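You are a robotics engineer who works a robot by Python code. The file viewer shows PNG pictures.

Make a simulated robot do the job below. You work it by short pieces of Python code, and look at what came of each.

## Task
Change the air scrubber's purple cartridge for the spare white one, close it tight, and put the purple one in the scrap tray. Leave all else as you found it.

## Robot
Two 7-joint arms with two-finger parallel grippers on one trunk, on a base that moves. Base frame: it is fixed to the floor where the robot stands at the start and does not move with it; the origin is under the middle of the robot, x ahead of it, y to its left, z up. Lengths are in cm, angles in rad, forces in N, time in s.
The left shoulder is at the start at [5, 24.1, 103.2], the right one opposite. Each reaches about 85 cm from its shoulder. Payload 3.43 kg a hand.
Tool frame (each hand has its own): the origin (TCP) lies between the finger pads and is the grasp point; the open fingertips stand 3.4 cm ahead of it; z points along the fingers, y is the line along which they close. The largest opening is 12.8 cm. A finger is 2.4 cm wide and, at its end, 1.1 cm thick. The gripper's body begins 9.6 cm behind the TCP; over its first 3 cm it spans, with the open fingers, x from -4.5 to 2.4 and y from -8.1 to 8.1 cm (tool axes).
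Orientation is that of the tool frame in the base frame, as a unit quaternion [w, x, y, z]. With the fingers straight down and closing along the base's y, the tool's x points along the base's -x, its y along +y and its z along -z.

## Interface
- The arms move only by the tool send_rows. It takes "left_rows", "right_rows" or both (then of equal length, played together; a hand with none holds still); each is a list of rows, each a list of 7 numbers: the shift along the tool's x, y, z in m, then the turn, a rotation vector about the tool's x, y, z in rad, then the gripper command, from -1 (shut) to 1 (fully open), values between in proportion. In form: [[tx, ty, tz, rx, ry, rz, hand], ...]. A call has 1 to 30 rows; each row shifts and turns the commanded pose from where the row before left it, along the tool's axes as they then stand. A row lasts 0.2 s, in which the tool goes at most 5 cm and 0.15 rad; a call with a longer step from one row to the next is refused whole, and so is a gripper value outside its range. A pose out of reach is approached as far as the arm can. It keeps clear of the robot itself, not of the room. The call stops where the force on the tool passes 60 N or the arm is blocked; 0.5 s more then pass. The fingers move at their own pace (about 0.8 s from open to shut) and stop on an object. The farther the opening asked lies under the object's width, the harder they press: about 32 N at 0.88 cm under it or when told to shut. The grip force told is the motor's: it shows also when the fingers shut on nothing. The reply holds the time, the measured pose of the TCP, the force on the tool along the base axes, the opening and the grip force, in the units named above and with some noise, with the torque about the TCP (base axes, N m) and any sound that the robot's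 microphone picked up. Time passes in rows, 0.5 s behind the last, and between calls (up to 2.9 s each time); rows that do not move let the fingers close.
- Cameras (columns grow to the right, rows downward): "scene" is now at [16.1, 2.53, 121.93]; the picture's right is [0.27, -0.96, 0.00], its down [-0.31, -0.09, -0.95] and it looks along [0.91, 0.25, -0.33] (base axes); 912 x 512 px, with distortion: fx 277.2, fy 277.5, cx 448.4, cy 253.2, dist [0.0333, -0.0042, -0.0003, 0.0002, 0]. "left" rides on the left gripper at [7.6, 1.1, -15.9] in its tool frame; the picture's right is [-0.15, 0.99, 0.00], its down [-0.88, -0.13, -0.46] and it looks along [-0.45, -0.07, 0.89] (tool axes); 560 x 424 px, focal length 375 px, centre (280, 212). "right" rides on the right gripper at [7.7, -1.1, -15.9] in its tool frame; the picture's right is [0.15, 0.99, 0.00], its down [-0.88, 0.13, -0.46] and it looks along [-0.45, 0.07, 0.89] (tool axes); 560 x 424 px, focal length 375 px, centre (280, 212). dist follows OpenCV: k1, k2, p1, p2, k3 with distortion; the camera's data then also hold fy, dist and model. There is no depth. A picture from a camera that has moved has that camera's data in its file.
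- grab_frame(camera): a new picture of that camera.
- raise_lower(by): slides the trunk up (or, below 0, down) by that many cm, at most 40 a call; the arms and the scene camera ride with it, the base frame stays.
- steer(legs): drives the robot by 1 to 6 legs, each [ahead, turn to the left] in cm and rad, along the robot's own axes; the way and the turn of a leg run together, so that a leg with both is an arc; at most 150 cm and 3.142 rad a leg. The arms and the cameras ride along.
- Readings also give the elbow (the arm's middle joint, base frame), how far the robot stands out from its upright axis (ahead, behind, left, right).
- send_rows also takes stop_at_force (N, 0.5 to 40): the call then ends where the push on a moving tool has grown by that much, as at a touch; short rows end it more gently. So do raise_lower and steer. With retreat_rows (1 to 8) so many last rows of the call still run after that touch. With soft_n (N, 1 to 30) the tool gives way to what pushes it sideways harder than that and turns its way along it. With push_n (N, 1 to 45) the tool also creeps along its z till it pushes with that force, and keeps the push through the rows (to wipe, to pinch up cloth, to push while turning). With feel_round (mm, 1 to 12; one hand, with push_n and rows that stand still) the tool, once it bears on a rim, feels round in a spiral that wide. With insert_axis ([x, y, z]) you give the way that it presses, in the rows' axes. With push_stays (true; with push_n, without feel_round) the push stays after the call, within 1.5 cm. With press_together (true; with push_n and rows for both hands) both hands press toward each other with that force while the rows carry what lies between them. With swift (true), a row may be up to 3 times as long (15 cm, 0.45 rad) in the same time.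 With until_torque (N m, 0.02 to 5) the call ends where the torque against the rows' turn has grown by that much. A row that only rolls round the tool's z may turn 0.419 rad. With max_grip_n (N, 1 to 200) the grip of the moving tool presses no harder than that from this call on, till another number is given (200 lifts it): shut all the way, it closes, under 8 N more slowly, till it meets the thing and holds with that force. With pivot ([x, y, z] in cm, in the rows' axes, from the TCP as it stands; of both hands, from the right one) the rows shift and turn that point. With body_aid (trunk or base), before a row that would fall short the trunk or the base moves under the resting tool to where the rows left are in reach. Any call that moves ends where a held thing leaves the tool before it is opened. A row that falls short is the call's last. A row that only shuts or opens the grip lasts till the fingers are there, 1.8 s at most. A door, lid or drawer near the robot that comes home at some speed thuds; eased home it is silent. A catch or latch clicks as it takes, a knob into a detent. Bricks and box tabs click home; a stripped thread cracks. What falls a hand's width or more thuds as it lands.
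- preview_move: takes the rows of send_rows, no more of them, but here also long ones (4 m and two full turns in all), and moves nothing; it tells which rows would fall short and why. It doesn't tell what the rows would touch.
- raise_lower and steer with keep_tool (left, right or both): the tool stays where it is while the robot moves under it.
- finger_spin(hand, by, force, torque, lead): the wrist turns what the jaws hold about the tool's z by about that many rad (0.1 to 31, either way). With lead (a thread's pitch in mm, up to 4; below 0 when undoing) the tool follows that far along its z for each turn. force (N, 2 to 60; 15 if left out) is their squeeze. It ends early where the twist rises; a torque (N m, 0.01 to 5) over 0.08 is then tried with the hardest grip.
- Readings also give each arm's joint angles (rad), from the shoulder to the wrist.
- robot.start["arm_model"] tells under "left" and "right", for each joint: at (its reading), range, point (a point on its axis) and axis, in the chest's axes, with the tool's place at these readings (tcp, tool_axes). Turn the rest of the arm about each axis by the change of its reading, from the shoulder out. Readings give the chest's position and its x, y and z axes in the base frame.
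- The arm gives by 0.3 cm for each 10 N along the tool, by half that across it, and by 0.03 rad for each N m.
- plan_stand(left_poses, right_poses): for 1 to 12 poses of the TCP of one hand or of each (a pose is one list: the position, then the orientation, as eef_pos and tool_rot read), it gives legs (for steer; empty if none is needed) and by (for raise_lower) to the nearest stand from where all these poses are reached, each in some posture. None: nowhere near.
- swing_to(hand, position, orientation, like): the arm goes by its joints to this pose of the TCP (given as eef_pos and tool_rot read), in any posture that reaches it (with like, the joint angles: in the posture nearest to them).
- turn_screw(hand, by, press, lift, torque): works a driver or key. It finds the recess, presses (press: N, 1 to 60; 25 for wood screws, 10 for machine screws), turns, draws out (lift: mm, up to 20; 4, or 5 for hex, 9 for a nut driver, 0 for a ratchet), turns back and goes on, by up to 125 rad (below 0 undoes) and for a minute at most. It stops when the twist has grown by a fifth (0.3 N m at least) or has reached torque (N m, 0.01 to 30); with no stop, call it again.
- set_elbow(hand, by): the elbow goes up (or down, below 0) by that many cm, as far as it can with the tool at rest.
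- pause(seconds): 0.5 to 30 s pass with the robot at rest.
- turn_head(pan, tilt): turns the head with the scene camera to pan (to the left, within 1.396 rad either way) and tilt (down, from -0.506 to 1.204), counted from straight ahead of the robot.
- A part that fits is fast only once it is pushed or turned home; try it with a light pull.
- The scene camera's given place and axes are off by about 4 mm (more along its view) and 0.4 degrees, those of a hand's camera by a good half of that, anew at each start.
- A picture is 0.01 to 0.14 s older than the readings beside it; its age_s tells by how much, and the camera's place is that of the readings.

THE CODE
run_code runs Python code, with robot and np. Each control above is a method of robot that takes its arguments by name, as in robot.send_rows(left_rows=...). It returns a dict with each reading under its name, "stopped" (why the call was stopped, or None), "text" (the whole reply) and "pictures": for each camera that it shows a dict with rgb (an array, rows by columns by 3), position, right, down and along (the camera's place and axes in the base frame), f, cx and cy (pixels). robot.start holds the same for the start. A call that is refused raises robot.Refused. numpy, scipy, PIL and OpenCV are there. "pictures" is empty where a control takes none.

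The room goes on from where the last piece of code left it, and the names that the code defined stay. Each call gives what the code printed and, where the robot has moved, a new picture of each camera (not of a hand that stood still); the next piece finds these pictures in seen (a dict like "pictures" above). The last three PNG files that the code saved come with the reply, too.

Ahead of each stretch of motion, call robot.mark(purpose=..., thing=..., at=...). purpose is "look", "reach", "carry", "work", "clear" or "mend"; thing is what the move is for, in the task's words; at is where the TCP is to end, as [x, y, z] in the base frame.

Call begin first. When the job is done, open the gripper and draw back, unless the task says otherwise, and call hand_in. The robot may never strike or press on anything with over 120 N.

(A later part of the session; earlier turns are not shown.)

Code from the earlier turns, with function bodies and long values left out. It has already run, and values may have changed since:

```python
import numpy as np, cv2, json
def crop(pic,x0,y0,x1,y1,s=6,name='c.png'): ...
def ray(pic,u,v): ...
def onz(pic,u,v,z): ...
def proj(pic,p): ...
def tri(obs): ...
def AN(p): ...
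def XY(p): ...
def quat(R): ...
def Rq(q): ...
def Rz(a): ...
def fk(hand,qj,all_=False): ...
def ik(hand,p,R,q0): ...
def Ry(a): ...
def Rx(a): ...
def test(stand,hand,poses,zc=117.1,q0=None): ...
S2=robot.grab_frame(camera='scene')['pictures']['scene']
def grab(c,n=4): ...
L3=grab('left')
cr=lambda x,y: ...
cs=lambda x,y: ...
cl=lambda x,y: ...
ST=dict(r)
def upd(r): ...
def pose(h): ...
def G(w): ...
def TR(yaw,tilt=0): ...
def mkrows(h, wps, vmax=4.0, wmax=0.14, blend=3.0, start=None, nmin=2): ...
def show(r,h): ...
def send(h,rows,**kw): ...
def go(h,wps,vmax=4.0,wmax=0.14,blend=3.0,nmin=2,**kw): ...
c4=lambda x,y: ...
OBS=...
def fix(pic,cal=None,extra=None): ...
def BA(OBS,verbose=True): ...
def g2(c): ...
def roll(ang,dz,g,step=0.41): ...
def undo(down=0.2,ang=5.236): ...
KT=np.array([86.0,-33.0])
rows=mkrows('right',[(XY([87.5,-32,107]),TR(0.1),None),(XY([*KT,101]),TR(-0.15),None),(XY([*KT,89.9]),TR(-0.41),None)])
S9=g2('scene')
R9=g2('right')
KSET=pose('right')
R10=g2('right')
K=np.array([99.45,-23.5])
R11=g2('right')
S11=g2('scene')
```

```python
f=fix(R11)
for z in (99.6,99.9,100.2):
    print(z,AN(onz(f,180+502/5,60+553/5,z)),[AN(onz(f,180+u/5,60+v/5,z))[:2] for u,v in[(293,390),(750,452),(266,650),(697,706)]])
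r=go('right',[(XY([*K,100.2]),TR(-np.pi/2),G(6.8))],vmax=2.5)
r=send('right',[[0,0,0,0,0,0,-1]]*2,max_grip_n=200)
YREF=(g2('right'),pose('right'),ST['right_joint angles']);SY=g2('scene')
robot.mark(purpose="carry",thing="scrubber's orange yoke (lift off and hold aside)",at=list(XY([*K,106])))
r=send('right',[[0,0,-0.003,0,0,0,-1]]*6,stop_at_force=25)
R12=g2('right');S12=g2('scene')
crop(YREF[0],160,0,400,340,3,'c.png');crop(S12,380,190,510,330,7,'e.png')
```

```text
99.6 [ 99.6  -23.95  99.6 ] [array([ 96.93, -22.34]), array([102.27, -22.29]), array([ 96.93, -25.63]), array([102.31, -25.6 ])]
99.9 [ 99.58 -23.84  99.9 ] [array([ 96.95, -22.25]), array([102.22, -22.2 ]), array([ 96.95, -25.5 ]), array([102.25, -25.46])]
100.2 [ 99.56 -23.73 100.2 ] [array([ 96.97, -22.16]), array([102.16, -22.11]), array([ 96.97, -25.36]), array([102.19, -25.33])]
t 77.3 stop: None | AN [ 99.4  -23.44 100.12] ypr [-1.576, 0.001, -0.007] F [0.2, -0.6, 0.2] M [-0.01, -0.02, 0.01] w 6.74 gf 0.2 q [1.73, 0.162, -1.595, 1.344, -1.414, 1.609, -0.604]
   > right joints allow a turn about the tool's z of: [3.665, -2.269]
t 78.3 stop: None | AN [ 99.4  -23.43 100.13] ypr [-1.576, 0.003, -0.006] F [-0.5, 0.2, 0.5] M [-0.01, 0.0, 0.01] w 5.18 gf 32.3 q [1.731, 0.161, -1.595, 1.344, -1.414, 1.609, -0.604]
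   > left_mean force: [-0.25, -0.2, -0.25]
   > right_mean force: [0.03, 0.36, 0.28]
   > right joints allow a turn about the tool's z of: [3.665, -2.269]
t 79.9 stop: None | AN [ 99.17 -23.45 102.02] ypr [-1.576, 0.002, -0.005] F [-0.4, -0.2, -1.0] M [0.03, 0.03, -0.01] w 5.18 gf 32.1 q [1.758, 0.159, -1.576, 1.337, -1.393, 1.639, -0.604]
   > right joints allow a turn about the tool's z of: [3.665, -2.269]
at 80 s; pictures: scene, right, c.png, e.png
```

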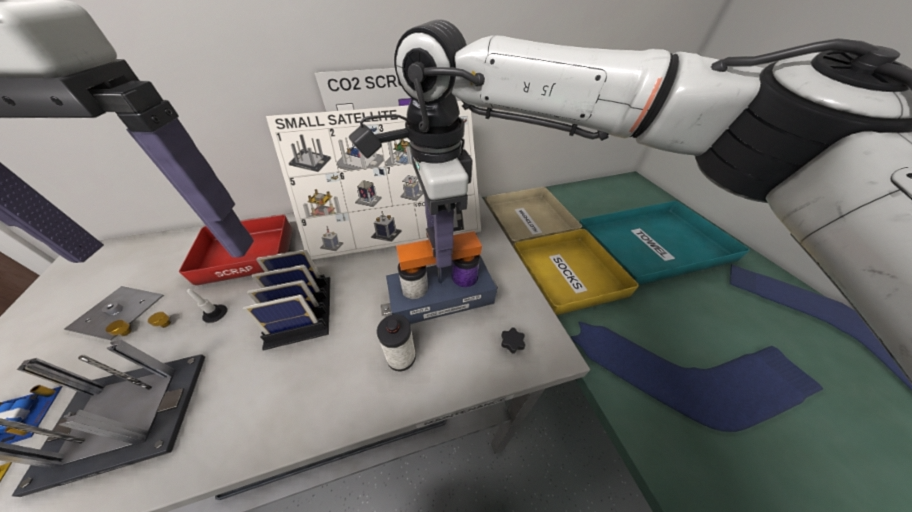

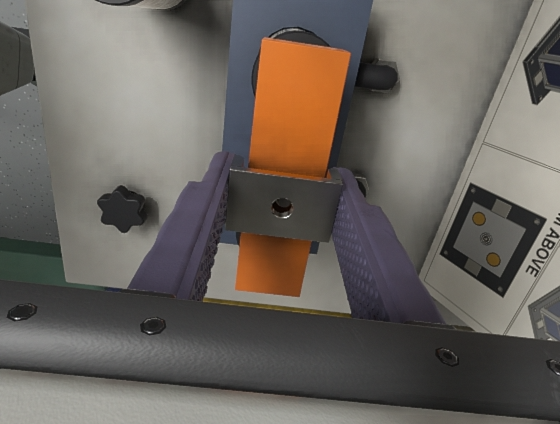

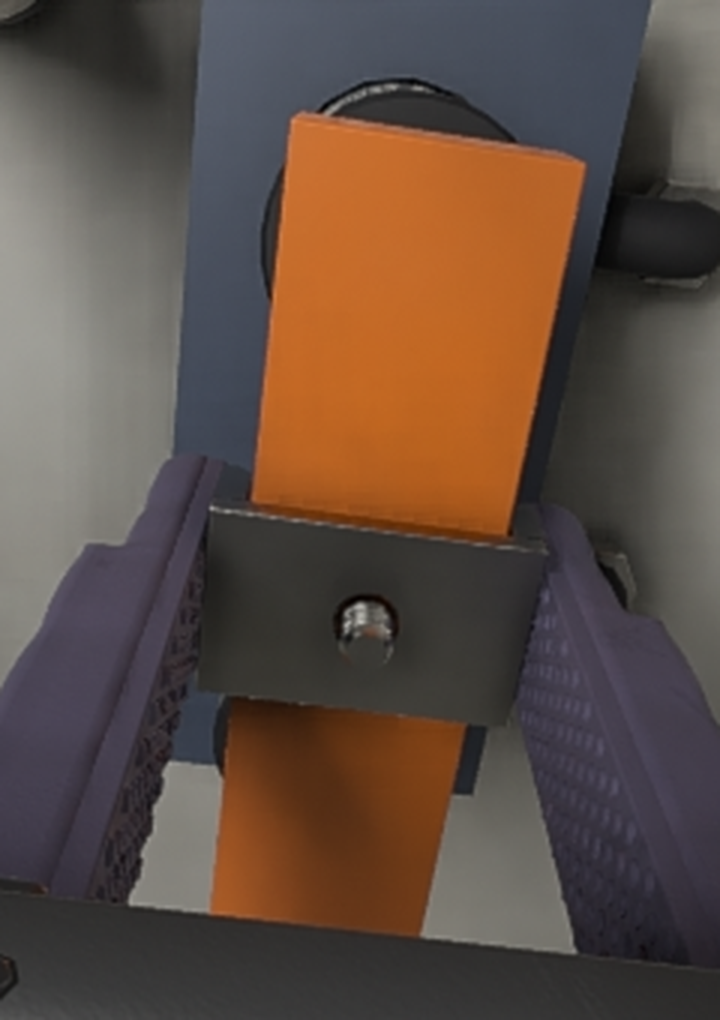

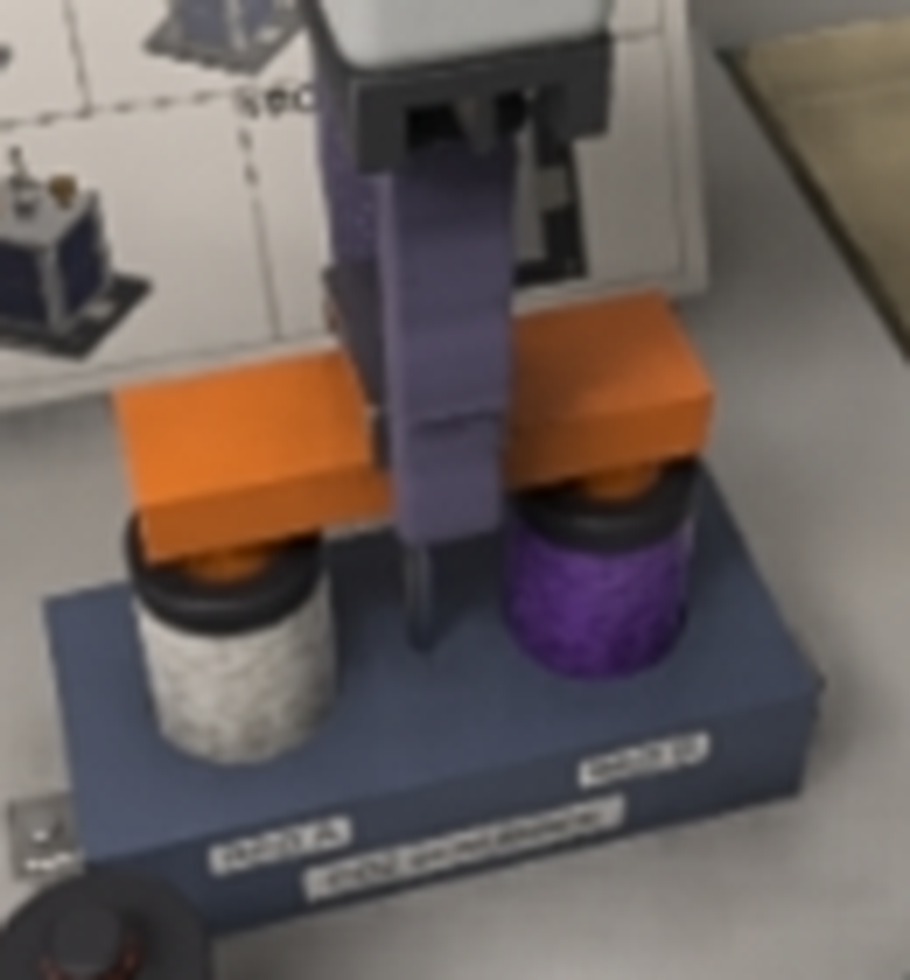

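```python
robot.mark(purpose="carry",thing="scrubber's steel saddle (hold aside)",at=list(XY([88,-54,108])))
rows=mkrows('right',[(XY([99.3,-23.45,108.5]),None,None),(XY([88,-54,108]),TR(-np.pi/2),None)],blend=2.0)
print(robot.preview_move(right_rows=rows)['text']); print(np.array(rows)[:4,:3]*100)
r=send('right',rows)
S13=g2('scene');R13=g2('right')
crop(S13,380,190,510,330,7,'e.png')
def chest(): return np.array(ST['chest position']),np.array(ST['chest axes']).T
def IK(h,p,R,q0):
    c,A=chest(); return ik(h,A.T@(np.array(p)-c),A.T@R,np.array(q0,float))
for q0 in ([2.0,0.3,-1.8,1.3,-1.2,1.6,-1.4],[2.0,0.3,-1.8,1.3,1.9,-1.6,1.7]):
    print(IK('left',XY([*K,110]),TR(-np.pi/2),q0))
rows=mkrows('left',[(XY([*K,110]),TR(-np.pi/2),G(6.5))])
print(len(rows),robot.preview_move(left_rows=rows)['text'])
```

```text
every row is in reach
[[ 0.    0.03 -1.99]
 [-0.3  -0.06 -3.65]
 [-2.96 -1.06 -0.79]
 [-3.74 -1.36  0.06]]
t 82.6 stop: None | AN [ 88.19 -54.16 107.79] ypr [-1.566, 0.003, 0.005] F [-0.1, -0.3, -1.1] M [0.01, -0.01, -0.01] w 5.18 gf 31.8 q [1.869, 1.045, -1.511, 1.735, -1.365, 1.854, -1.07]
   > right joints allow a turn about the tool's z of: [4.014, -1.92]
(array([ 1.66,  0.13, -1.18,  1.5 , -1.57,  1.96, -2.97]), np.float64(6.744279568863403))
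(array([ 1.92,  0.11, -1.56,  1.21,  1.88, -1.74, -0.23]), np.float64(0.0011688538930903583))
11 left hand would fall short: row 6, 7, 8, 9, 10, 11 (row 6: joint 2 at its end (1 is at the shoulder); short by 2.2 cm and 0.105 rad; another posture of the arm reaches the last pose; with body_aid the robot looks for a place from which the rows are in reach)
at 83 s; pictures: scene, right, e.png
```

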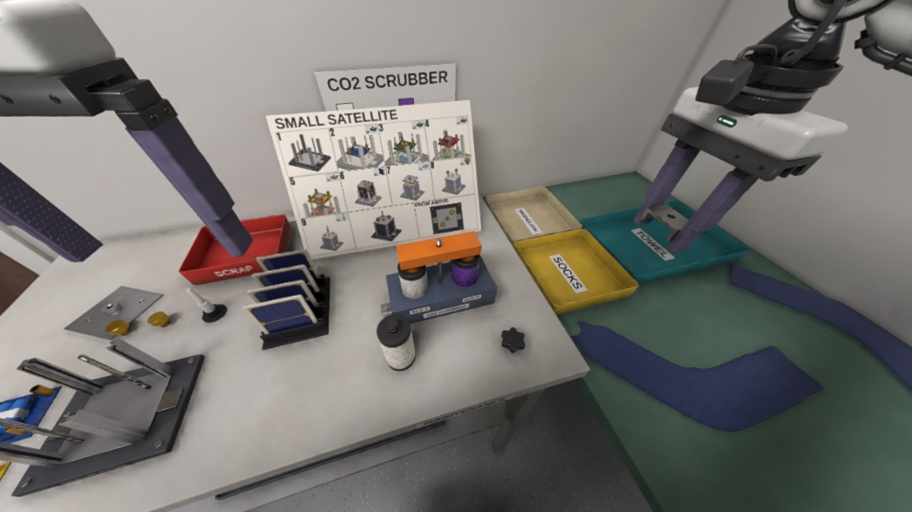

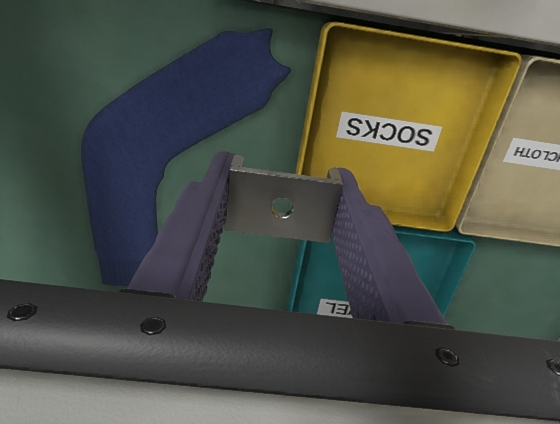

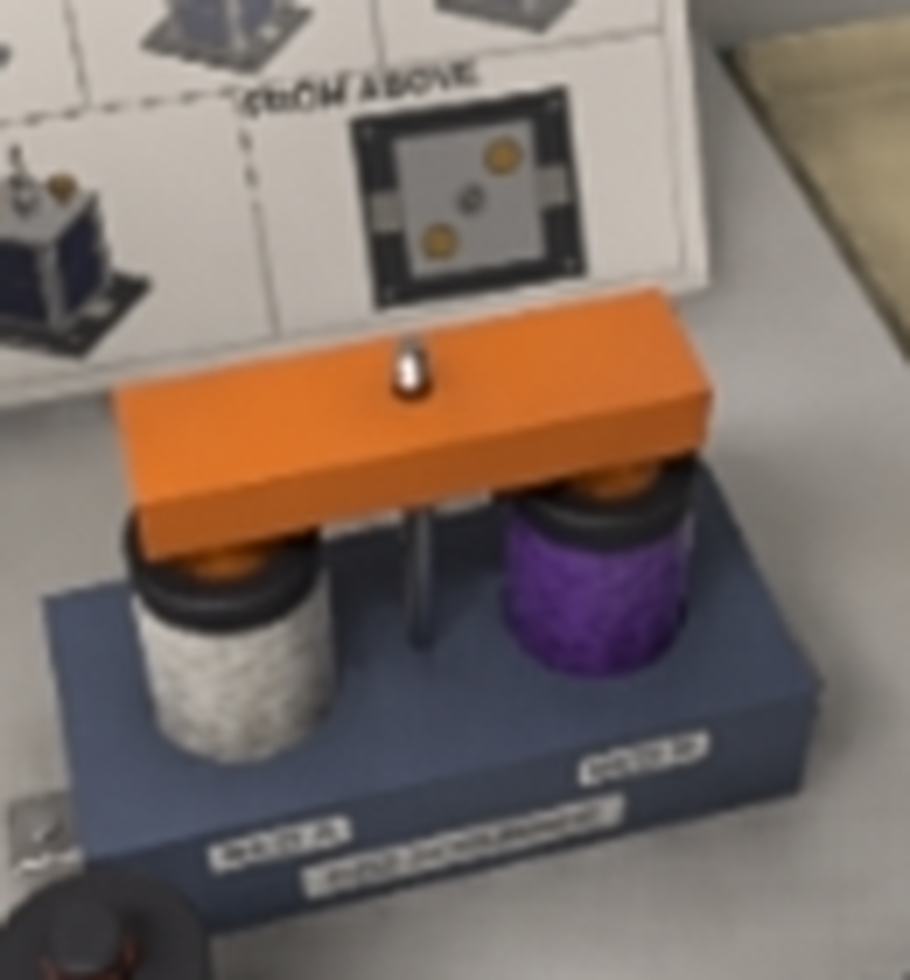

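```python
qT,e=IK('left',XY([*K,112]),TR(np.pi/2),[1.9,0.1,-1.6,1.2,-1.25,1.7,-0.2]);print(qT,e)
q0=np.array(ST['left_joint angles']);c,A=chest()
for s in np.linspace(0,1,11):
    p,R,pts=fk('left',q0+(qT-q0)*s,True);print(round(s,1),AN(c+A@p),AN(A@R[:,2]),'elbow',AN(c+A@pts[3]))
crop(S13,160,190,350,360,6,'c.png');crop(S2,270,320,410,440,7,'d.png');crop(L3,330,190,500,320,6,'e.png')
```

```text
[ 1.96  0.1  -1.57  1.17 -1.23  1.76 -0.25] 7.089032802103783e-05
0.0 [ 92.37   4.99 116.26] [-0.  0. -1.] elbow [ 75.24  29.56 137.42]
0.1 [ 95.    11.95 117.81] [ 0.06 -0.18 -0.98] elbow [ 71.26  34.93 133.12]
0.2 [ 96.58  16.99 116.58] [ 0.1  -0.38 -0.92] elbow [ 69.35  38.4  126.95]
0.3 [ 98.27  18.56 113.41] [ 0.1  -0.55 -0.83] elbow [ 70.02  39.64 120.21]
0.4 [100.45  16.03 109.93] [ 0.03 -0.69 -0.73] elbow [ 73.21  38.59 114.32]
0.5 [102.57   9.92 107.65] [-0.08 -0.76 -0.65] elbow [ 78.21  35.42 110.54]
0.6 [103.66   1.59 107.13] [-0.22 -0.75 -0.63] elbow [ 83.9   30.52 109.64]
0.7 [103.18  -7.18 107.91] [-0.33 -0.65 -0.69] elbow [ 88.96  24.42 111.78]
0.8 [101.52 -14.8  109.1 ] [-0.35 -0.47 -0.81] elbow [ 92.19  17.7  116.48]
0.9 [ 99.87 -20.3  110.28] [-0.24 -0.25 -0.94] elbow [ 92.77  10.91 122.74]
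1.0 [ 99.45 -23.5  112.  ] [ 0.  0. -1.] elbow [ 90.41   4.47 129.27]
at 83 s; pictures: c.png, d.png, e.png
```

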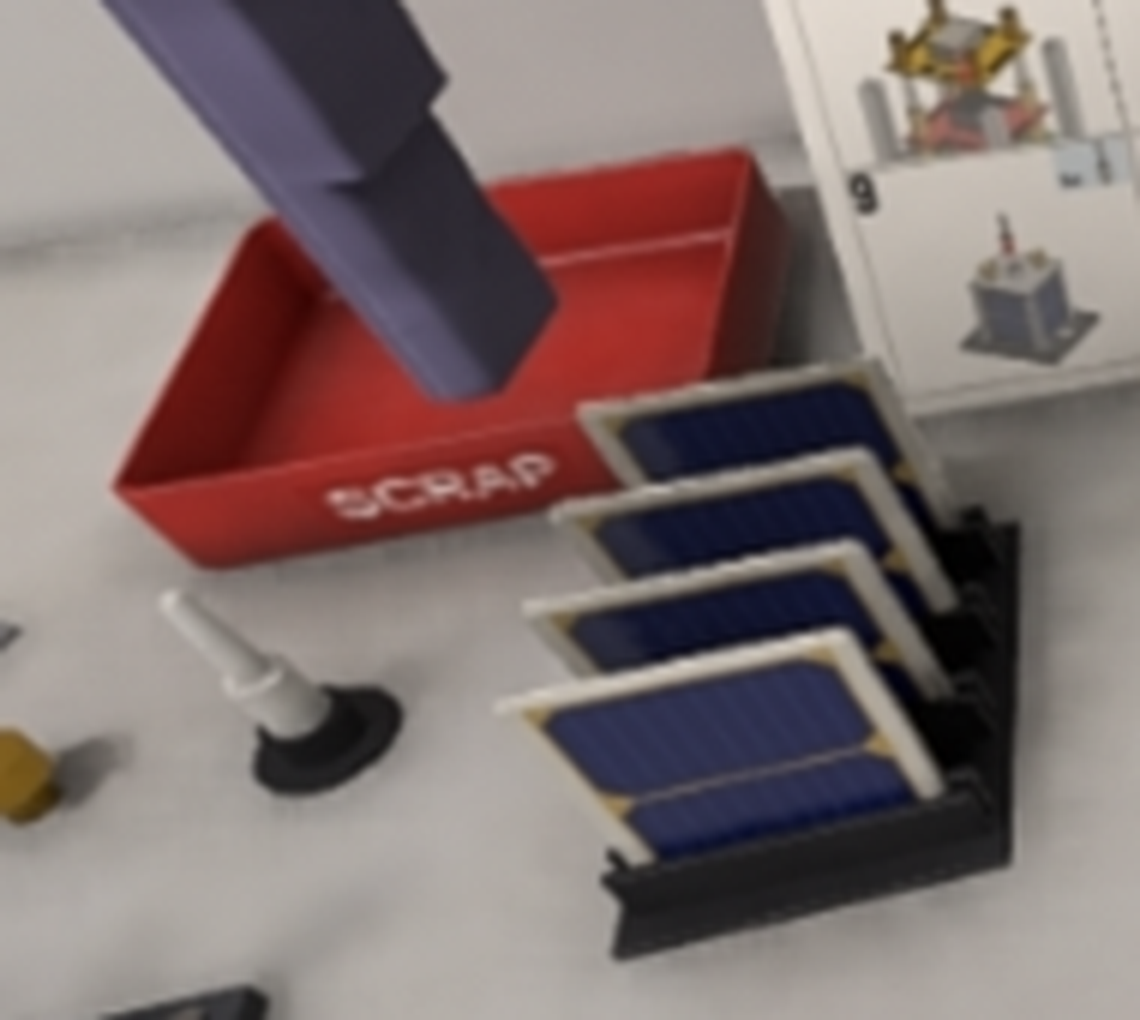

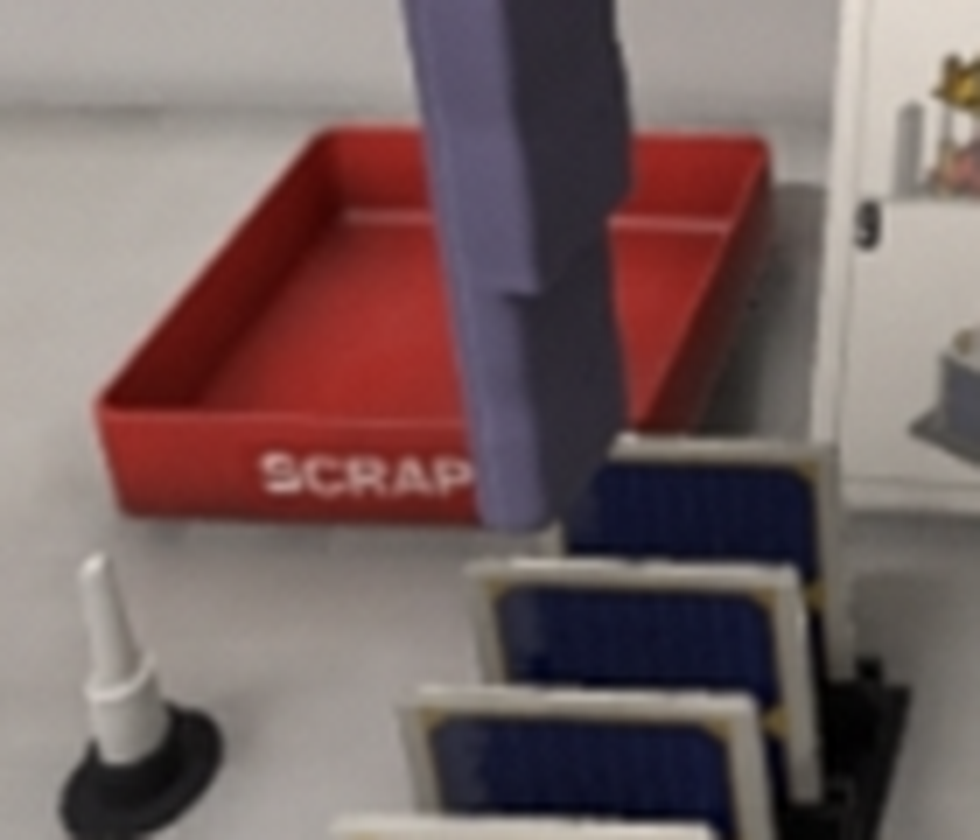

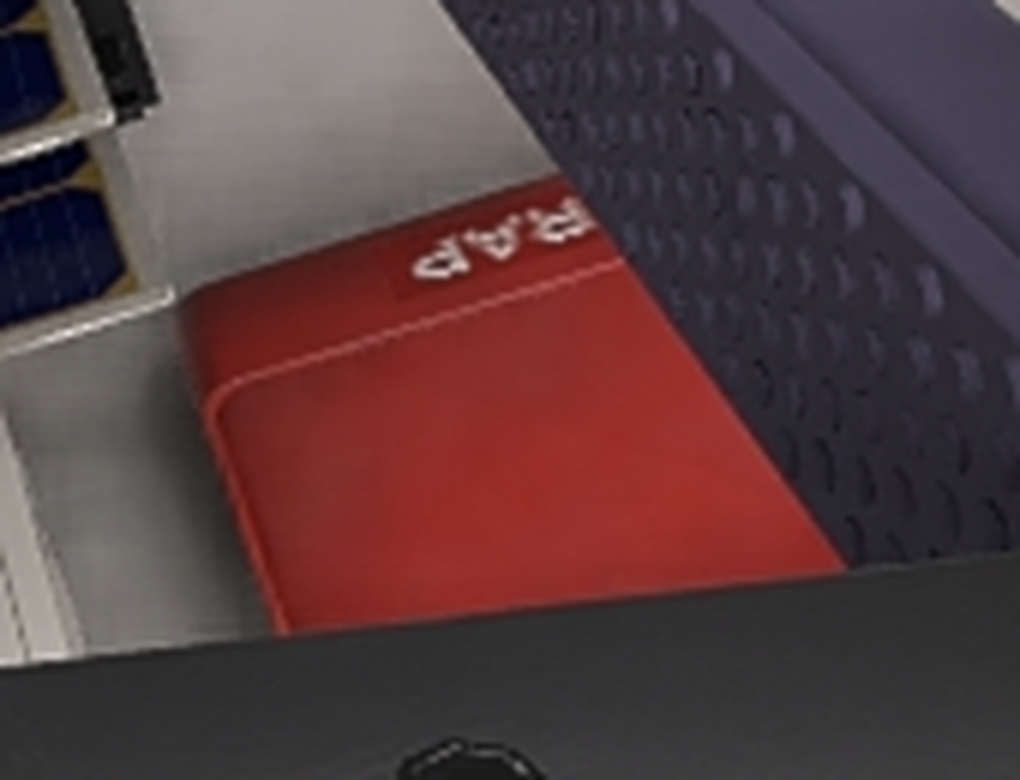

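```python
f=fix(S13);s=lambda x,y,z:AN(onz(f,160+x/6,190+y/6,z))
print('tray foot',s(200,568,84.8),AN(onz(fix(L3),330+178/6,190+298/6,84.8)))
for z in (88.5,89.5):print('rim',s(113,488,z),s(255,222,z),s(748,148,z),AN(onz(fix(L3),330+205/6,190+392/6,z)))
print('panel top',AN(tri([(f,160+578/6,190+408/6),(fix(L3),330+176/6,190+298/6)])[0]),'rack',s(615,958,84.8),s(1010,865,84.8),'antenna',s(328,742,85),s(170,598,92))
print('board',[AN(onz(f,u,v,z)) for u,v,z in[(312,260,84.8),(482,231,84.8),(265,114,114),(471,99,114)]])
print('sat plate',[AN(onz(f,u,v,85)) for u,v in[(203,355),(172,451)]],'edge',AN(onz(f,300,456,84.8)),AN(onz(f,590,369,84.8)))
for zt in (112,116):
    qT,e=IK('left',XY([98.5,-22.5,zt]),TR(np.pi/2),[1.9,0.1,-1.6,1.2,-1.25,1.7,-0.2]);print(qT,e)
    for s_ in np.linspace(0.4,1,7):
        p,R=fk('left',q0+(qT-q0)*s_);W=np.array([AN(c+A@(p+R@np.array(v))) for v in[(1.2,7.5,3.4),(1.2,-7.5,3.4),(-1.2,7.5,3.4),(-1.2,-7.5,3.4),(11,1,-14)]]);print('  ',round(s_,1),W[W[:,2].argmin()])
```

```text
tray foot [116.84  26.27  84.8 ] [116.61   8.36  84.8 ]
rim [117.57  26.9   88.5 ] [132.    26.91  88.5 ] [132.19   9.04  88.5 ] [116.87   8.21  88.5 ]
rim [116.41  25.91  89.5 ] [130.51  25.93  89.5 ] [130.69   8.47  89.5 ] [116.14   8.2   89.5 ]
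panel top [109.5    8.21  95.48] rack [97.2   9.72 84.8 ] [97.15 -1.29 84.8 ] antenna [107.52  19.76  85.  ] [108.19  20.27  92.  ]
board [array([117.81,   2.92,  84.8 ]), array([117.  , -38.87,  84.8 ]), array([125.41,   1.22, 114.  ]), array([124.02, -36.44, 114.  ])]
sat plate [array([98.82, 19.13, 85.  ]), array([84.62, 18.54, 85.  ])] edge [79.15  1.77 84.8 ] [ 78.84 -44.14  84.8 ]
[ 1.97  0.14 -1.56  1.25 -1.22  1.76 -0.21] 4.750897526741989e-05
   0.4 [ 93.76  16.58 104.65]
   0.5 [ 94.7    9.93 103.78]
   0.6 [ 95.05   2.15 104.61]
   0.7 [108.34 -10.38 104.21]
   0.8 [106.56 -16.79 104.49]
   0.9 [105.51 -20.38 105.59]
   1.0 [106.  -21.3 108.6]
[ 2.03  0.11 -1.53  1.15 -1.18  1.83 -0.25] 0.00010924304604306098
   0.4 [ 94.08  17.02 105.66]
   0.5 [ 95.19  10.44 105.09]
   0.6 [ 95.67   2.71 106.32]
   0.7 [108.94 -10.19 106.6 ]
   0.8 [107.12 -16.68 107.34]
   0.9 [105.92 -20.32 108.96]
   1.0 [106.  -21.3 112.6]
at 83 s; pictures: none, as the robot has not moved
```

```python
robot.mark(purpose="reach",thing="scrubber's orange manifold",at=list(XY([*K,100.5])))
qT,e=IK('left',XY([98.8,-23,114]),TR(np.pi/2),[1.9,0.1,-1.6,1.2,-1.25,1.7,-0.2])
r=upd(robot.swing_to(hand='left',position=[float(v) for v in XY([98.8,-23,114])],orientation=[float(v) for v in quat(TR(np.pi/2))],like=[float(v) for v in qT]));show(r,'left')
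L14=g2('left');S14=g2('scene')
crop(L14,180,0,400,260,4,'c.png')
```

```text
Traceback (most recent call last):
  File "code27", line 4, in <module>
    r=upd(robot.swing_to(hand='left',position=[float(v) for v in XY([98.8,-23,114])],orientation=[float(v) for v in quat(TR(np.pi/2))],like=[float(v) for v in qT]));show(r,'left')
          ~~~~~~~~~~~~~~^^^^^^^^^^^^^^^^^^^^^^^^^^^^^^^^^^^^^^^^^^^^^^^^^^^^^^^^^^^^^^^^^^^^^^^^^^^^^^^^^^^^^^^^^^^^^^^^^^^^^^^^^^^^^^^^^^^^^^^^^^^^^^^^^^^^^^^^^^^
Refused: it found no way there; nothing moved
at 83 s; pictures: scene
```

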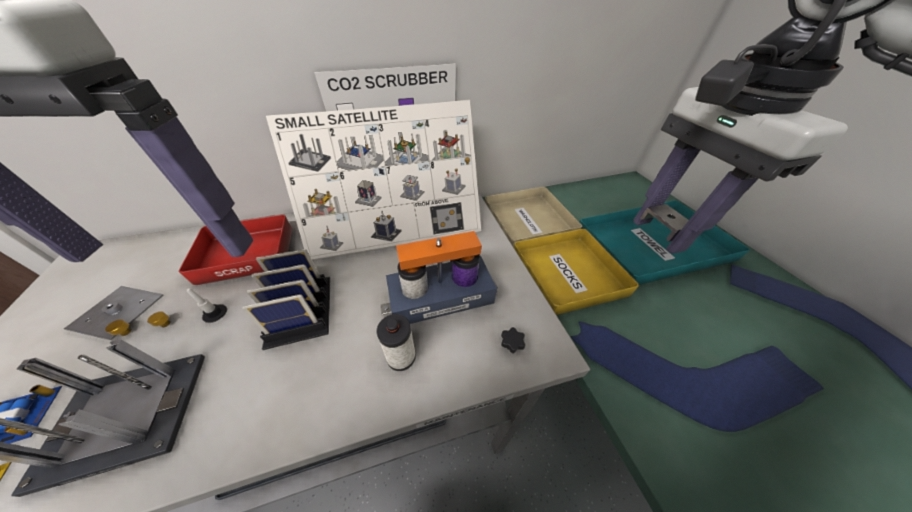

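```python
def swing(h,p,R,like=None):
    kw={} if like is None else {'like':[float(v) for v in like]}
    r=upd(robot.swing_to(hand=h,position=[float(v) for v in p],orientation=[float(v) for v in quat(R)],**kw));show(r,h);return r
tp=XY([98.8,-22.5,110.5])
qT,e=IK('left',tp,TR(np.pi/2),[1.9,0.1,-1.6,1.2,-1.25,1.7,-0.2])
try:
    r=swing('left',tp,TR(np.pi/2),qT)
    L14=g2('left');S14=g2('scene')
    crop(L14,180,0,400,260,4,'c.png')
except robot.Refused as ex: print('refused',ex)
```

```text
refused it found no way there; nothing moved
at 83 s; pictures: scene
```

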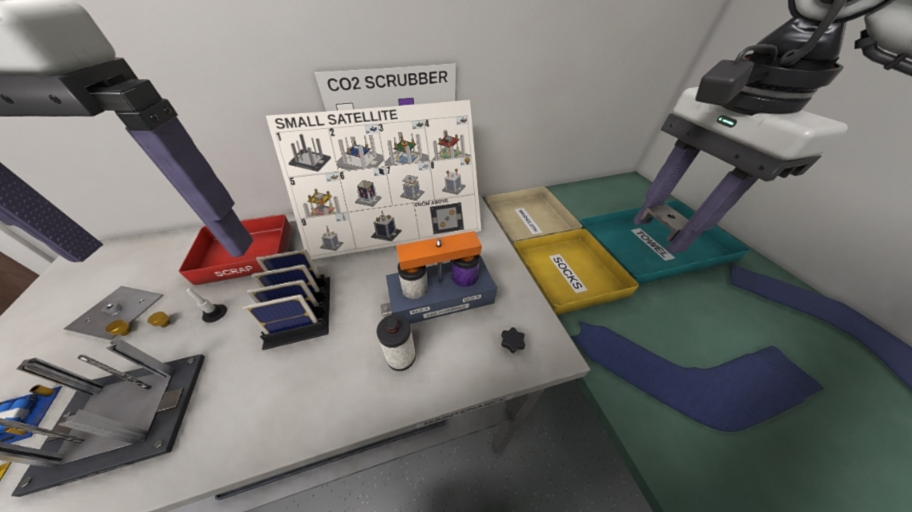

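```python
def evalsw(qT):
    ss=np.linspace(0,1,21);Pp=[];low=[]
    for s_ in ss:
        p,R=fk('left',q0+(qT-q0)*s_);Pp.append(AN(c+A@p))
        low.append(min((c+A@(p+R@np.array(v)))[2] for v in[(1.2,7.5,3.4),(1.2,-7.5,3.4),(-1.2,7.5,3.4),(-1.2,-7.5,3.4),(11,1,-14)]))
    Pp=np.array(Pp);d=Pp[-1]-Pp[0];t=np.clip((Pp-Pp[0])@d/(d@d),0,1)
    return dict(seg=round(np.linalg.norm(Pp-Pp[0]-t[:,None]*d,axis=1).max(),1),par=round(np.linalg.norm(Pp-Pp[0]-ss[:,None]*d,axis=1).max(),1),dip=round(min(Pp[0,2],Pp[-1,2])-Pp[:,2].min(),1),low=round(min(low),1),amax=round(Pp[:,0].max(),1))
CAND=[]
for tp in ([98.8,-22.5,110.5],[97,-14,111],[94,-5,112]):
  for yaw,qs in ((1.57,[1.9,0.1,-1.6,1.2,-1.25,1.7,-0.2]),(1.57,[1.7,0.1,-1.2,1.2,-1.6,1.95,-0.2]),(1.57,[2.3,0.1,-2.2,1.2,-0.7,1.3,-0.2]),(0.6,[1.9,0.1,-1.6,1.2,-1.25,1.7,-1.2]),(-1.57,[1.9,0.1,-1.6,1.2,1.9,-1.7,-0.2])):
    qT,e=IK('left',XY(tp),TR(yaw),qs);CAND.append((tp,yaw,qT));print(len(CAND)-1,tp,yaw,qT,round(e,2),{k:float(v) for k,v in evalsw(qT).items()})
```

```text
0 [98.8, -22.5, 110.5] 1.57 [ 1.94  0.15 -1.57  1.27 -1.23  1.73 -0.21] 0.0 {'seg': 14.7, 'par': 22.6, 'dip': 3.6, 'low': 103.1, 'amax': 102.7}
1 [98.8, -22.5, 110.5] 1.57 [ 1.7   0.11 -1.2   1.27 -1.56  1.98 -0.16] 0.0 {'seg': 17.2, 'par': 25.6, 'dip': 6.2, 'low': 100.1, 'amax': 103.7}
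2 [98.8, -22.5, 110.5] 1.57 [ 2.3   0.05 -2.13  1.27 -0.72  1.42 -0.42] 0.0 {'seg': 11.3, 'par': 18.2, 'dip': 1.3, 'low': 103.9, 'amax': 100.6}
3 [98.8, -22.5, 110.5] 0.6 [ 1.95  0.15 -1.58  1.27 -1.23  1.73 -1.18] 0.0 {'seg': 14.7, 'par': 22.5, 'dip': 3.6, 'low': 100.7, 'amax': 102.7}
4 [98.8, -22.5, 110.5] -1.57 [ 1.95  0.15 -1.58  1.27  1.91 -1.73 -0.21] 0.0 {'seg': 38.7, 'par': 44.5, 'dip': 0.4, 'low': 105.6, 'amax': 129.9}
5 [97, -14, 111] 1.57 [ 1.97  0.43 -1.55  1.59 -1.2   1.74 -0.15] 0.0 {'seg': 12.9, 'par': 18.6, 'dip': 2.4, 'low': 104.5, 'amax': 98.9}
6 [97, -14, 111] 1.57 [ 1.72  0.39 -1.21  1.59 -1.41  1.98 -0.09] 0.0 {'seg': 14.5, 'par': 20.7, 'dip': 4.3, 'low': 102.6, 'amax': 99.4}
7 [97, -14, 111] 1.57 [ 2.42  0.3  -2.17  1.59 -0.76  1.37 -0.41] 0.0 {'seg': 10.1, 'par': 14.8, 'dip': 0.9, 'low': 105.3, 'amax': 97.5}
8 [97, -14, 111] 0.6 [ 1.97  0.43 -1.56  1.59 -1.2   1.74 -1.13] 0.0 {'seg': 12.9, 'par': 18.6, 'dip': 2.4, 'low': 102.3, 'amax': 98.9}
9 [97, -14, 111] -1.57 [ 1.97  0.43 -1.55  1.59  1.94 -1.74 -0.15] 0.0 {'seg': 35.5, 'par': 39.7, 'dip': 0.0, 'low': 106.7, 'amax': 124.4}
10 [94, -5, 112] 1.57 [ 2.01  0.72 -1.52  1.87 -1.14  1.8  -0.15] 0.0 {'seg': 12.0, 'par': 15.2, 'dip': 2.1, 'low': 105.7, 'amax': 94.9}
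11 [94, -5, 112] 1.57 [ 1.77  0.69 -1.21  1.87 -1.26  1.98 -0.08] 0.0 {'seg': 12.8, 'par': 16.2, 'dip': 3.0, 'low': 105.1, 'amax': 94.8}
12 [94, -5, 112] 1.57 [ 2.58  0.58 -2.23  1.87 -0.8   1.4  -0.42] 0.0 {'seg': 9.8, 'par': 12.3, 'dip': 0.9, 'low': 106.4, 'amax': 94.5}
13 [94, -5, 112] 0.6 [ 2.02  0.72 -1.52  1.87 -1.14  1.8  -1.12] 0.0 {'seg': 12.0, 'par': 15.2, 'dip': 2.0, 'low': 103.9, 'amax': 94.9}
14 [94, -5, 112] -1.57 [ 2.02  0.72 -1.52  1.87  2.   -1.8  -0.15] 0.0 {'seg': 33.6, 'par': 36.4, 'dip': 0.0, 'low': 107.6, 'amax': 119.1}
at 83 s; pictures: none, as the robot has not moved
```

```python
for i in (2,5,10,7,12):
    tp,yaw,qT=CAND[i]
    try:
        r=swing('left',XY(tp),TR(yaw),qT);print('took',i)
        L14=g2('left');S14=g2('scene');break
    except robot.Refused as ex: print(i,'refused',ex)
```

```text
2 refused it found no way there; nothing moved
5 refused it found no way there; nothing moved
t 87.4 stop: None | AN [ 94.03  -4.98 111.95] ypr [1.572, 0.0, 0.0] F [-0.1, -0.7, -0.4] M [-0.02, 0.0, 0.01] w 12.8 gf 0.1 q [1.97, 0.723, -1.461, 1.868, -1.162, 1.831, -0.134]
took 10
at 87 s; pictures: scene, left
```

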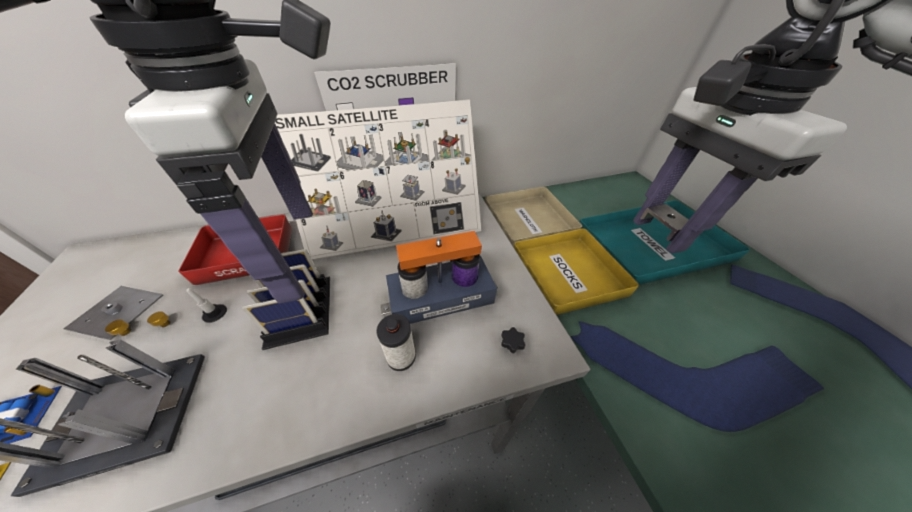

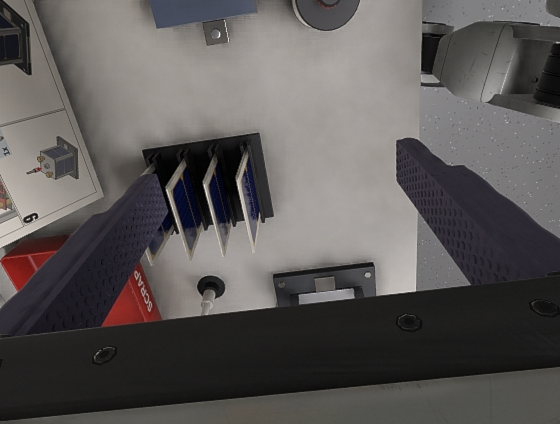

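```python
rows=mkrows('left',[(XY([99.3,-22.5,109]),TR(np.pi/2),G(6.5)),(XY([*K,105]),TR(np.pi/2),G(6.2))])
pv=robot.preview_move(left_rows=rows)['text'];print(pv)
if pv.startswith('every'):
    r=send('left',rows)
    L15=g2('left');S15=g2('scene')
    crop(L15,180,0,400,290,4,'c.png')
```

```text
every row is in reach
t 89.3 stop: None | AN [ 99.27 -23.56 105.16] ypr [1.572, 0.002, -0.001] F [0.4, -0.2, 0.7] M [0.05, -0.03, 0.03] w 6.29 gf 0.1 q [1.831, 0.145, -1.578, 1.304, -1.332, 1.665, -0.18]
   > left joints allow a turn about the tool's z of: [2.793, -3.316]
at 89 s; pictures: scene, left, c.png
```

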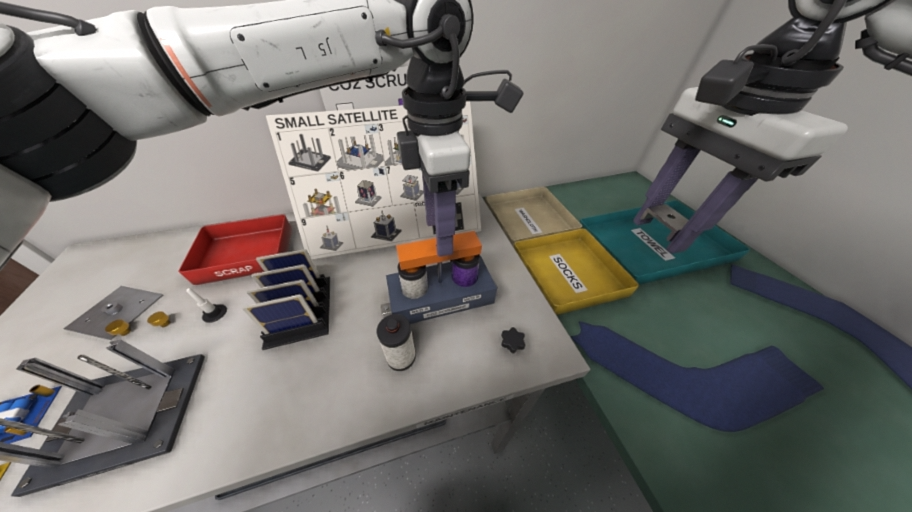

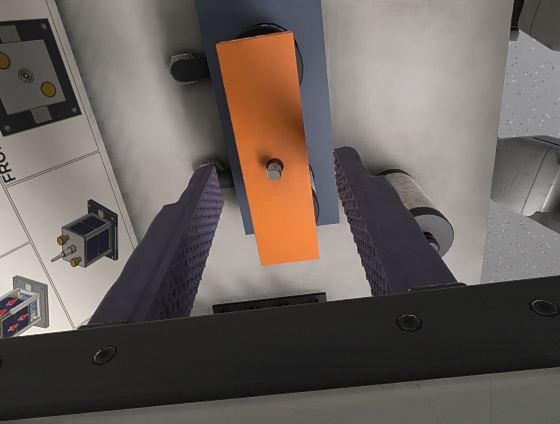

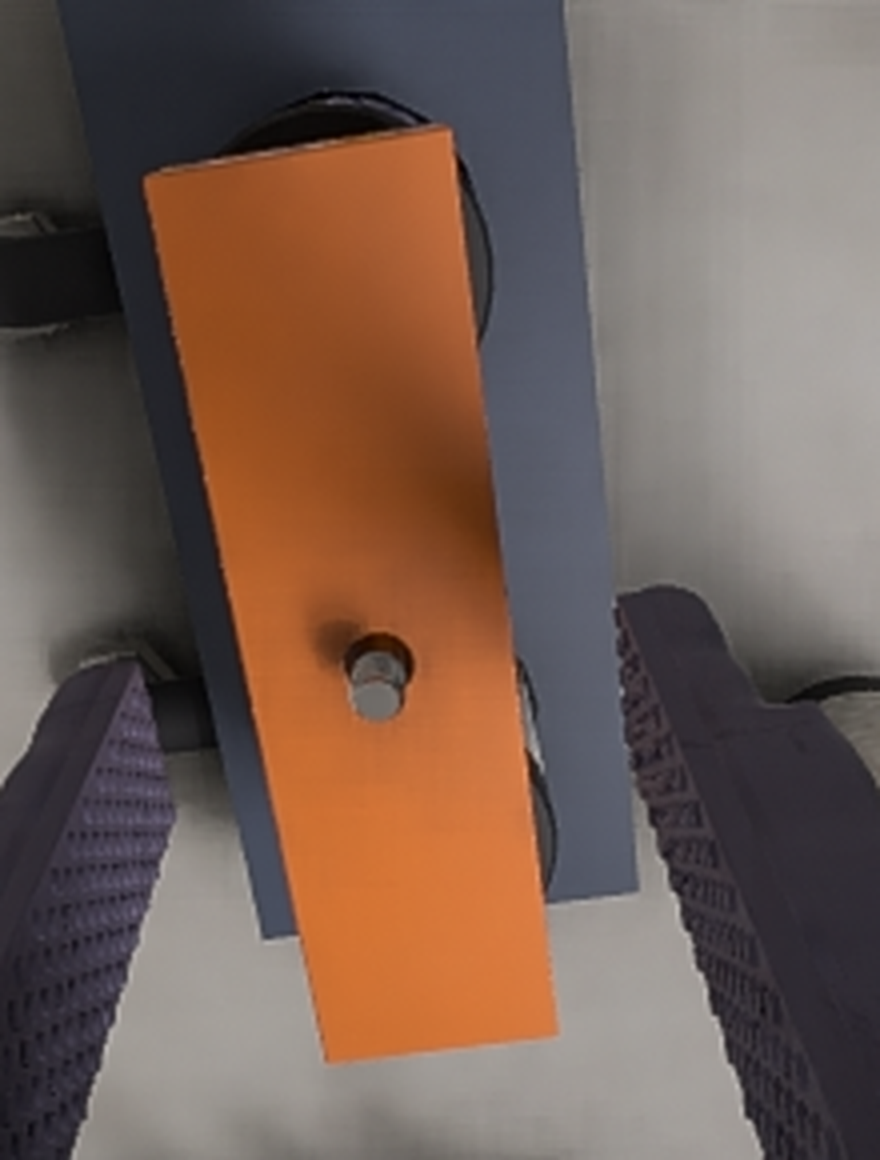

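```python
c15=lambda x,y:(L15,180+x/4,y/4)
for k,o in dict(yBR=(145,180),yFR=(453,131),yBL=(327,1064),yFL=(559,1035),bBL=(262,941),bFL=(639,890)).items(): OBS[k].append(c15(*o))
OBS['stud']=[c15(377,699),(R11,180+505/5,60+582/5),(YREF[0],160+366/3,642/3)]
OBS['bFR'].append((R11,180+182/5,60+822/5));OBS['bBR'].append((R11,180+655/5,60+880/5))
PT=BA(OBS)
print(AN(onz(fix(L15),180+379/4,667/4,PT['yFR'][2])))
```

```text
right [-0.02 -0.11 -0.08] [-0.02  0.17 -0.15]
left [ 0.02 -0.08  0.02] [-0.22  0.13 -0.38]
scene [-0.23  0.03 -0.67] [ 0.22 -0.24 -0.15]
knob [ 99.44 -23.4  102.78] [0.05 0.05 0.2 ]
yFR [ 97.5  -30.39  99.88] [0.05 0.05 0.2 ]
yFL [ 97.39 -16.39  99.75] [0.05 0.06 0.19]
yBR [101.49 -30.37  99.81] [0.05 0.05 0.21]
yBL [101.4  -16.33  99.76] [0.04 0.07 0.2 ]
bFR [ 95.05 -33.44  90.21] [0.05 0.07 0.23]
bBL [103.8  -13.43  90.17] [0.05 0.06 0.21]
bFL [ 94.87 -13.52  90.1 ] [0.07 0.08 0.24]
bBR [104.03 -33.46  90.09] [0.1  0.08 0.29]
b0FR [ 95.07 -33.49  85.06] [0.25 0.09 0.58]
b0FL [ 94.89 -13.55  85.16] [0.09 0.07 0.27]
spig [ 88.84 -13.71  96.43] [0.07 0.05 0.19]
stud [ 99.44 -23.49 101.39] [0.04 0.05 0.17]
rms px 0.4504065020326237
[ 99.45 -23.4   99.88]
at 89 s; pictures: none, as the robot has not moved
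```

```python
K=np.array([99.45,-23.45])
# the last rows were aimed at (99.45,-23.5,105): go on from the commanded pose
rows=mkrows('left',[(XY([*K,100.4]),TR(np.pi/2+0.007),G(5.6))],vmax=2.5,start=(XY([99.4,-23.52,105.03]),TR(np.pi/2)))
r=send('left',rows)
r=send('left',[[0,0,0,0,0,0,-1]]*2,max_grip_n=200)
MREF=(g2('left'),pose('left'),ST['left_joint angles']);SM=g2('scene')
robot.mark(purpose="carry",thing="scrubber's orange manifold (lift off, set on the table)",at=list(XY([87.5,3,89.5])))
r=send('left',[[0,0,-0.003,0,0,0,-1]]*8,stop_at_force=30)
L16=g2('left');S16=g2('scene')
crop(MREF[0],160,0,400,340,3,'c.png');crop(S16,380,190,510,330,7,'e.png')
```

```text
t 90.6 stop: None | AN [ 99.55 -23.38 100.58] ypr [1.572, 0.003, -0.004] F [0.4, 0.7, 0.2] M [0.01, 0.02, 0.01] w 5.67 gf 0.0 q [1.759, 0.157, -1.62, 1.342, -1.388, 1.593, -0.168]
   > left joints allow a turn about the tool's z of: [2.793, -3.491]
t 91.7 stop: None | AN [ 99.41 -23.5  100.51] ypr [1.572, 0.002, -0.001] F [-1.1, -0.7, 0.0] M [-0.02, 0.01, -0.02] w 3.94 gf 31.8 q [1.759, 0.157, -1.62, 1.342, -1.388, 1.592, -0.166]
   > left_mean force: [-0.53, -0.28, 0.13]
   > right_mean force: [0.03, 0.14, -0.93]
   > left joints allow a turn about the tool's z of: [2.793, -3.491]
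t 93.7 stop: None | AN [ 99.52 -23.36 102.71] ypr [1.572, 0.002, -0.001] F [-0.6, 0.2, 0.0] M [-0.01, 0.02, -0.01] w 3.94 gf 31.8 q [1.792, 0.152, -1.595, 1.325, -1.361, 1.63, -0.173]
   > left joints allow a turn about the tool's z of: [2.793, -3.665]
at 94 s; pictures: scene, left, c.png, e.png
```

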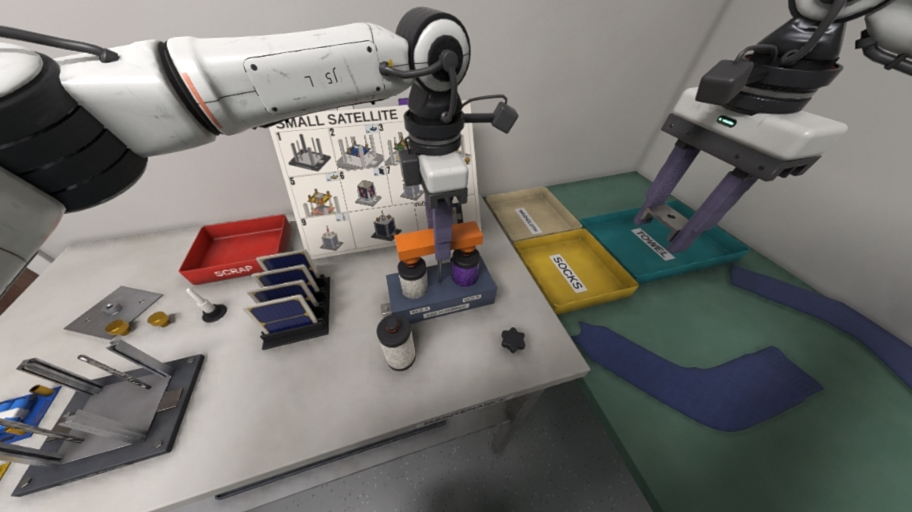

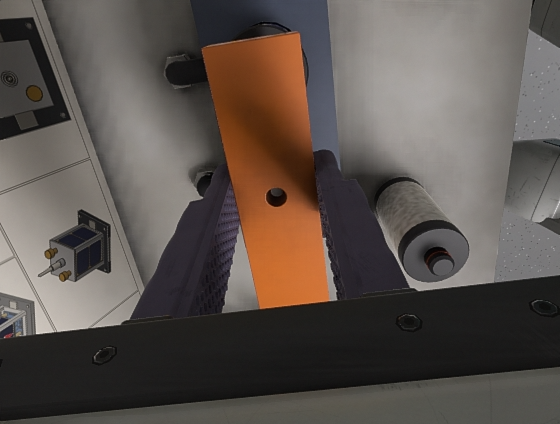

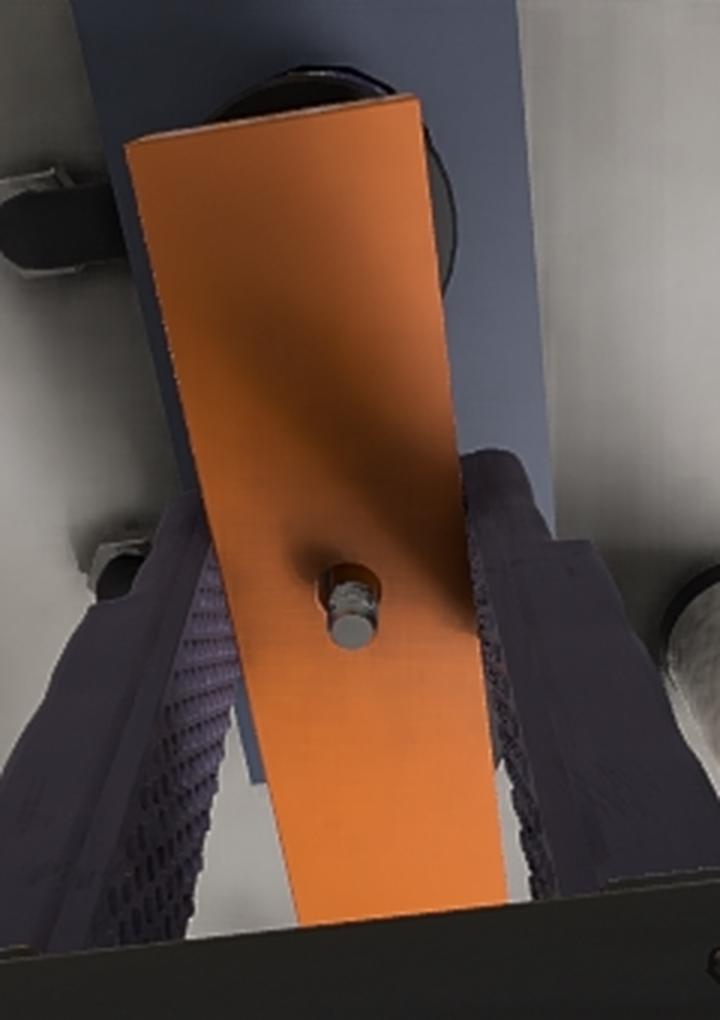

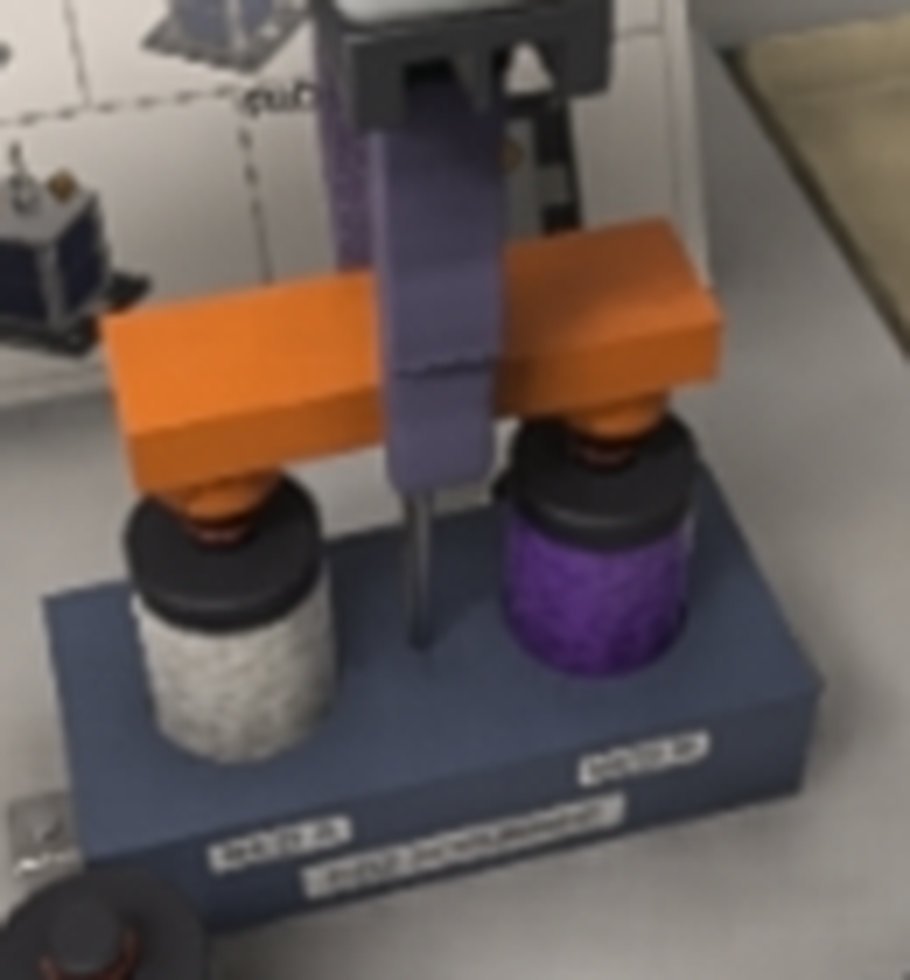

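```python
MT=np.array([88.0,2.0])
rows=mkrows('left',[(XY([*K,109]),None,None),(XY([88.5,0.5,106]),TR(np.pi/2),None),(XY([*MT,100]),None,None),(XY([*MT,90.8]),None,None)],blend=2.0,start=(XY([*K,102.8]),TR(np.pi/2+0.005)))
pv=robot.preview_move(left_rows=rows)['text'];print(pv);print(np.array(rows)[:4,:3]*100)
if pv.startswith('every'):
    r=send('left',rows)
    r=send('left',[[0,0,0.002,0,0,0,-1]]*3+[[0,0,0.0012,0,0,0,-1]]*16,stop_at_force=2.5)
    L17=g2('left');S17=g2('scene')
```

```text
every row is in reach
[[ 0.    0.   -1.88]
 [-0.28  0.13 -3.41]
 [-2.61  1.18 -0.55]
 [-3.4   1.54  0.43]]
t 96.9 stop: None | AN [88.01  1.92 90.85] ypr [1.572, 0.003, -0.004] F [1.4, -0.6, -0.2] M [-0.01, 0.0, 0.0] w 3.94 gf 32.3 q [1.607, 1.068, -1.733, 2.356, -1.655, 1.466, -0.058]
   > left joints allow a turn about the tool's z of: [2.967, -2.967]
t 100.0 stop: stopped in row 13 (left hand): the force on the tool changed by as much as was asked; the commanded pose now lies on the row's line, as far along as the tool got | AN [88.    2.02 89.3 ] ypr [1.572, 0.002, -0.001] F [-0.4, 0.2, -0.5] M [-0.01, 0.01, 0.0] w 3.94 gf 31.8 q [1.569, 1.066, -1.752, 2.351, -1.702, 1.442, -0.056]
   > left joints allow a turn about the tool's z of: [2.967, -2.967]
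   > stopped in row 13 (left hand): the force on the tool changed by as much as was asked; the commanded pose now lies on the row's line, as far along as the tool got
at 100 s; pictures: scene, left
```

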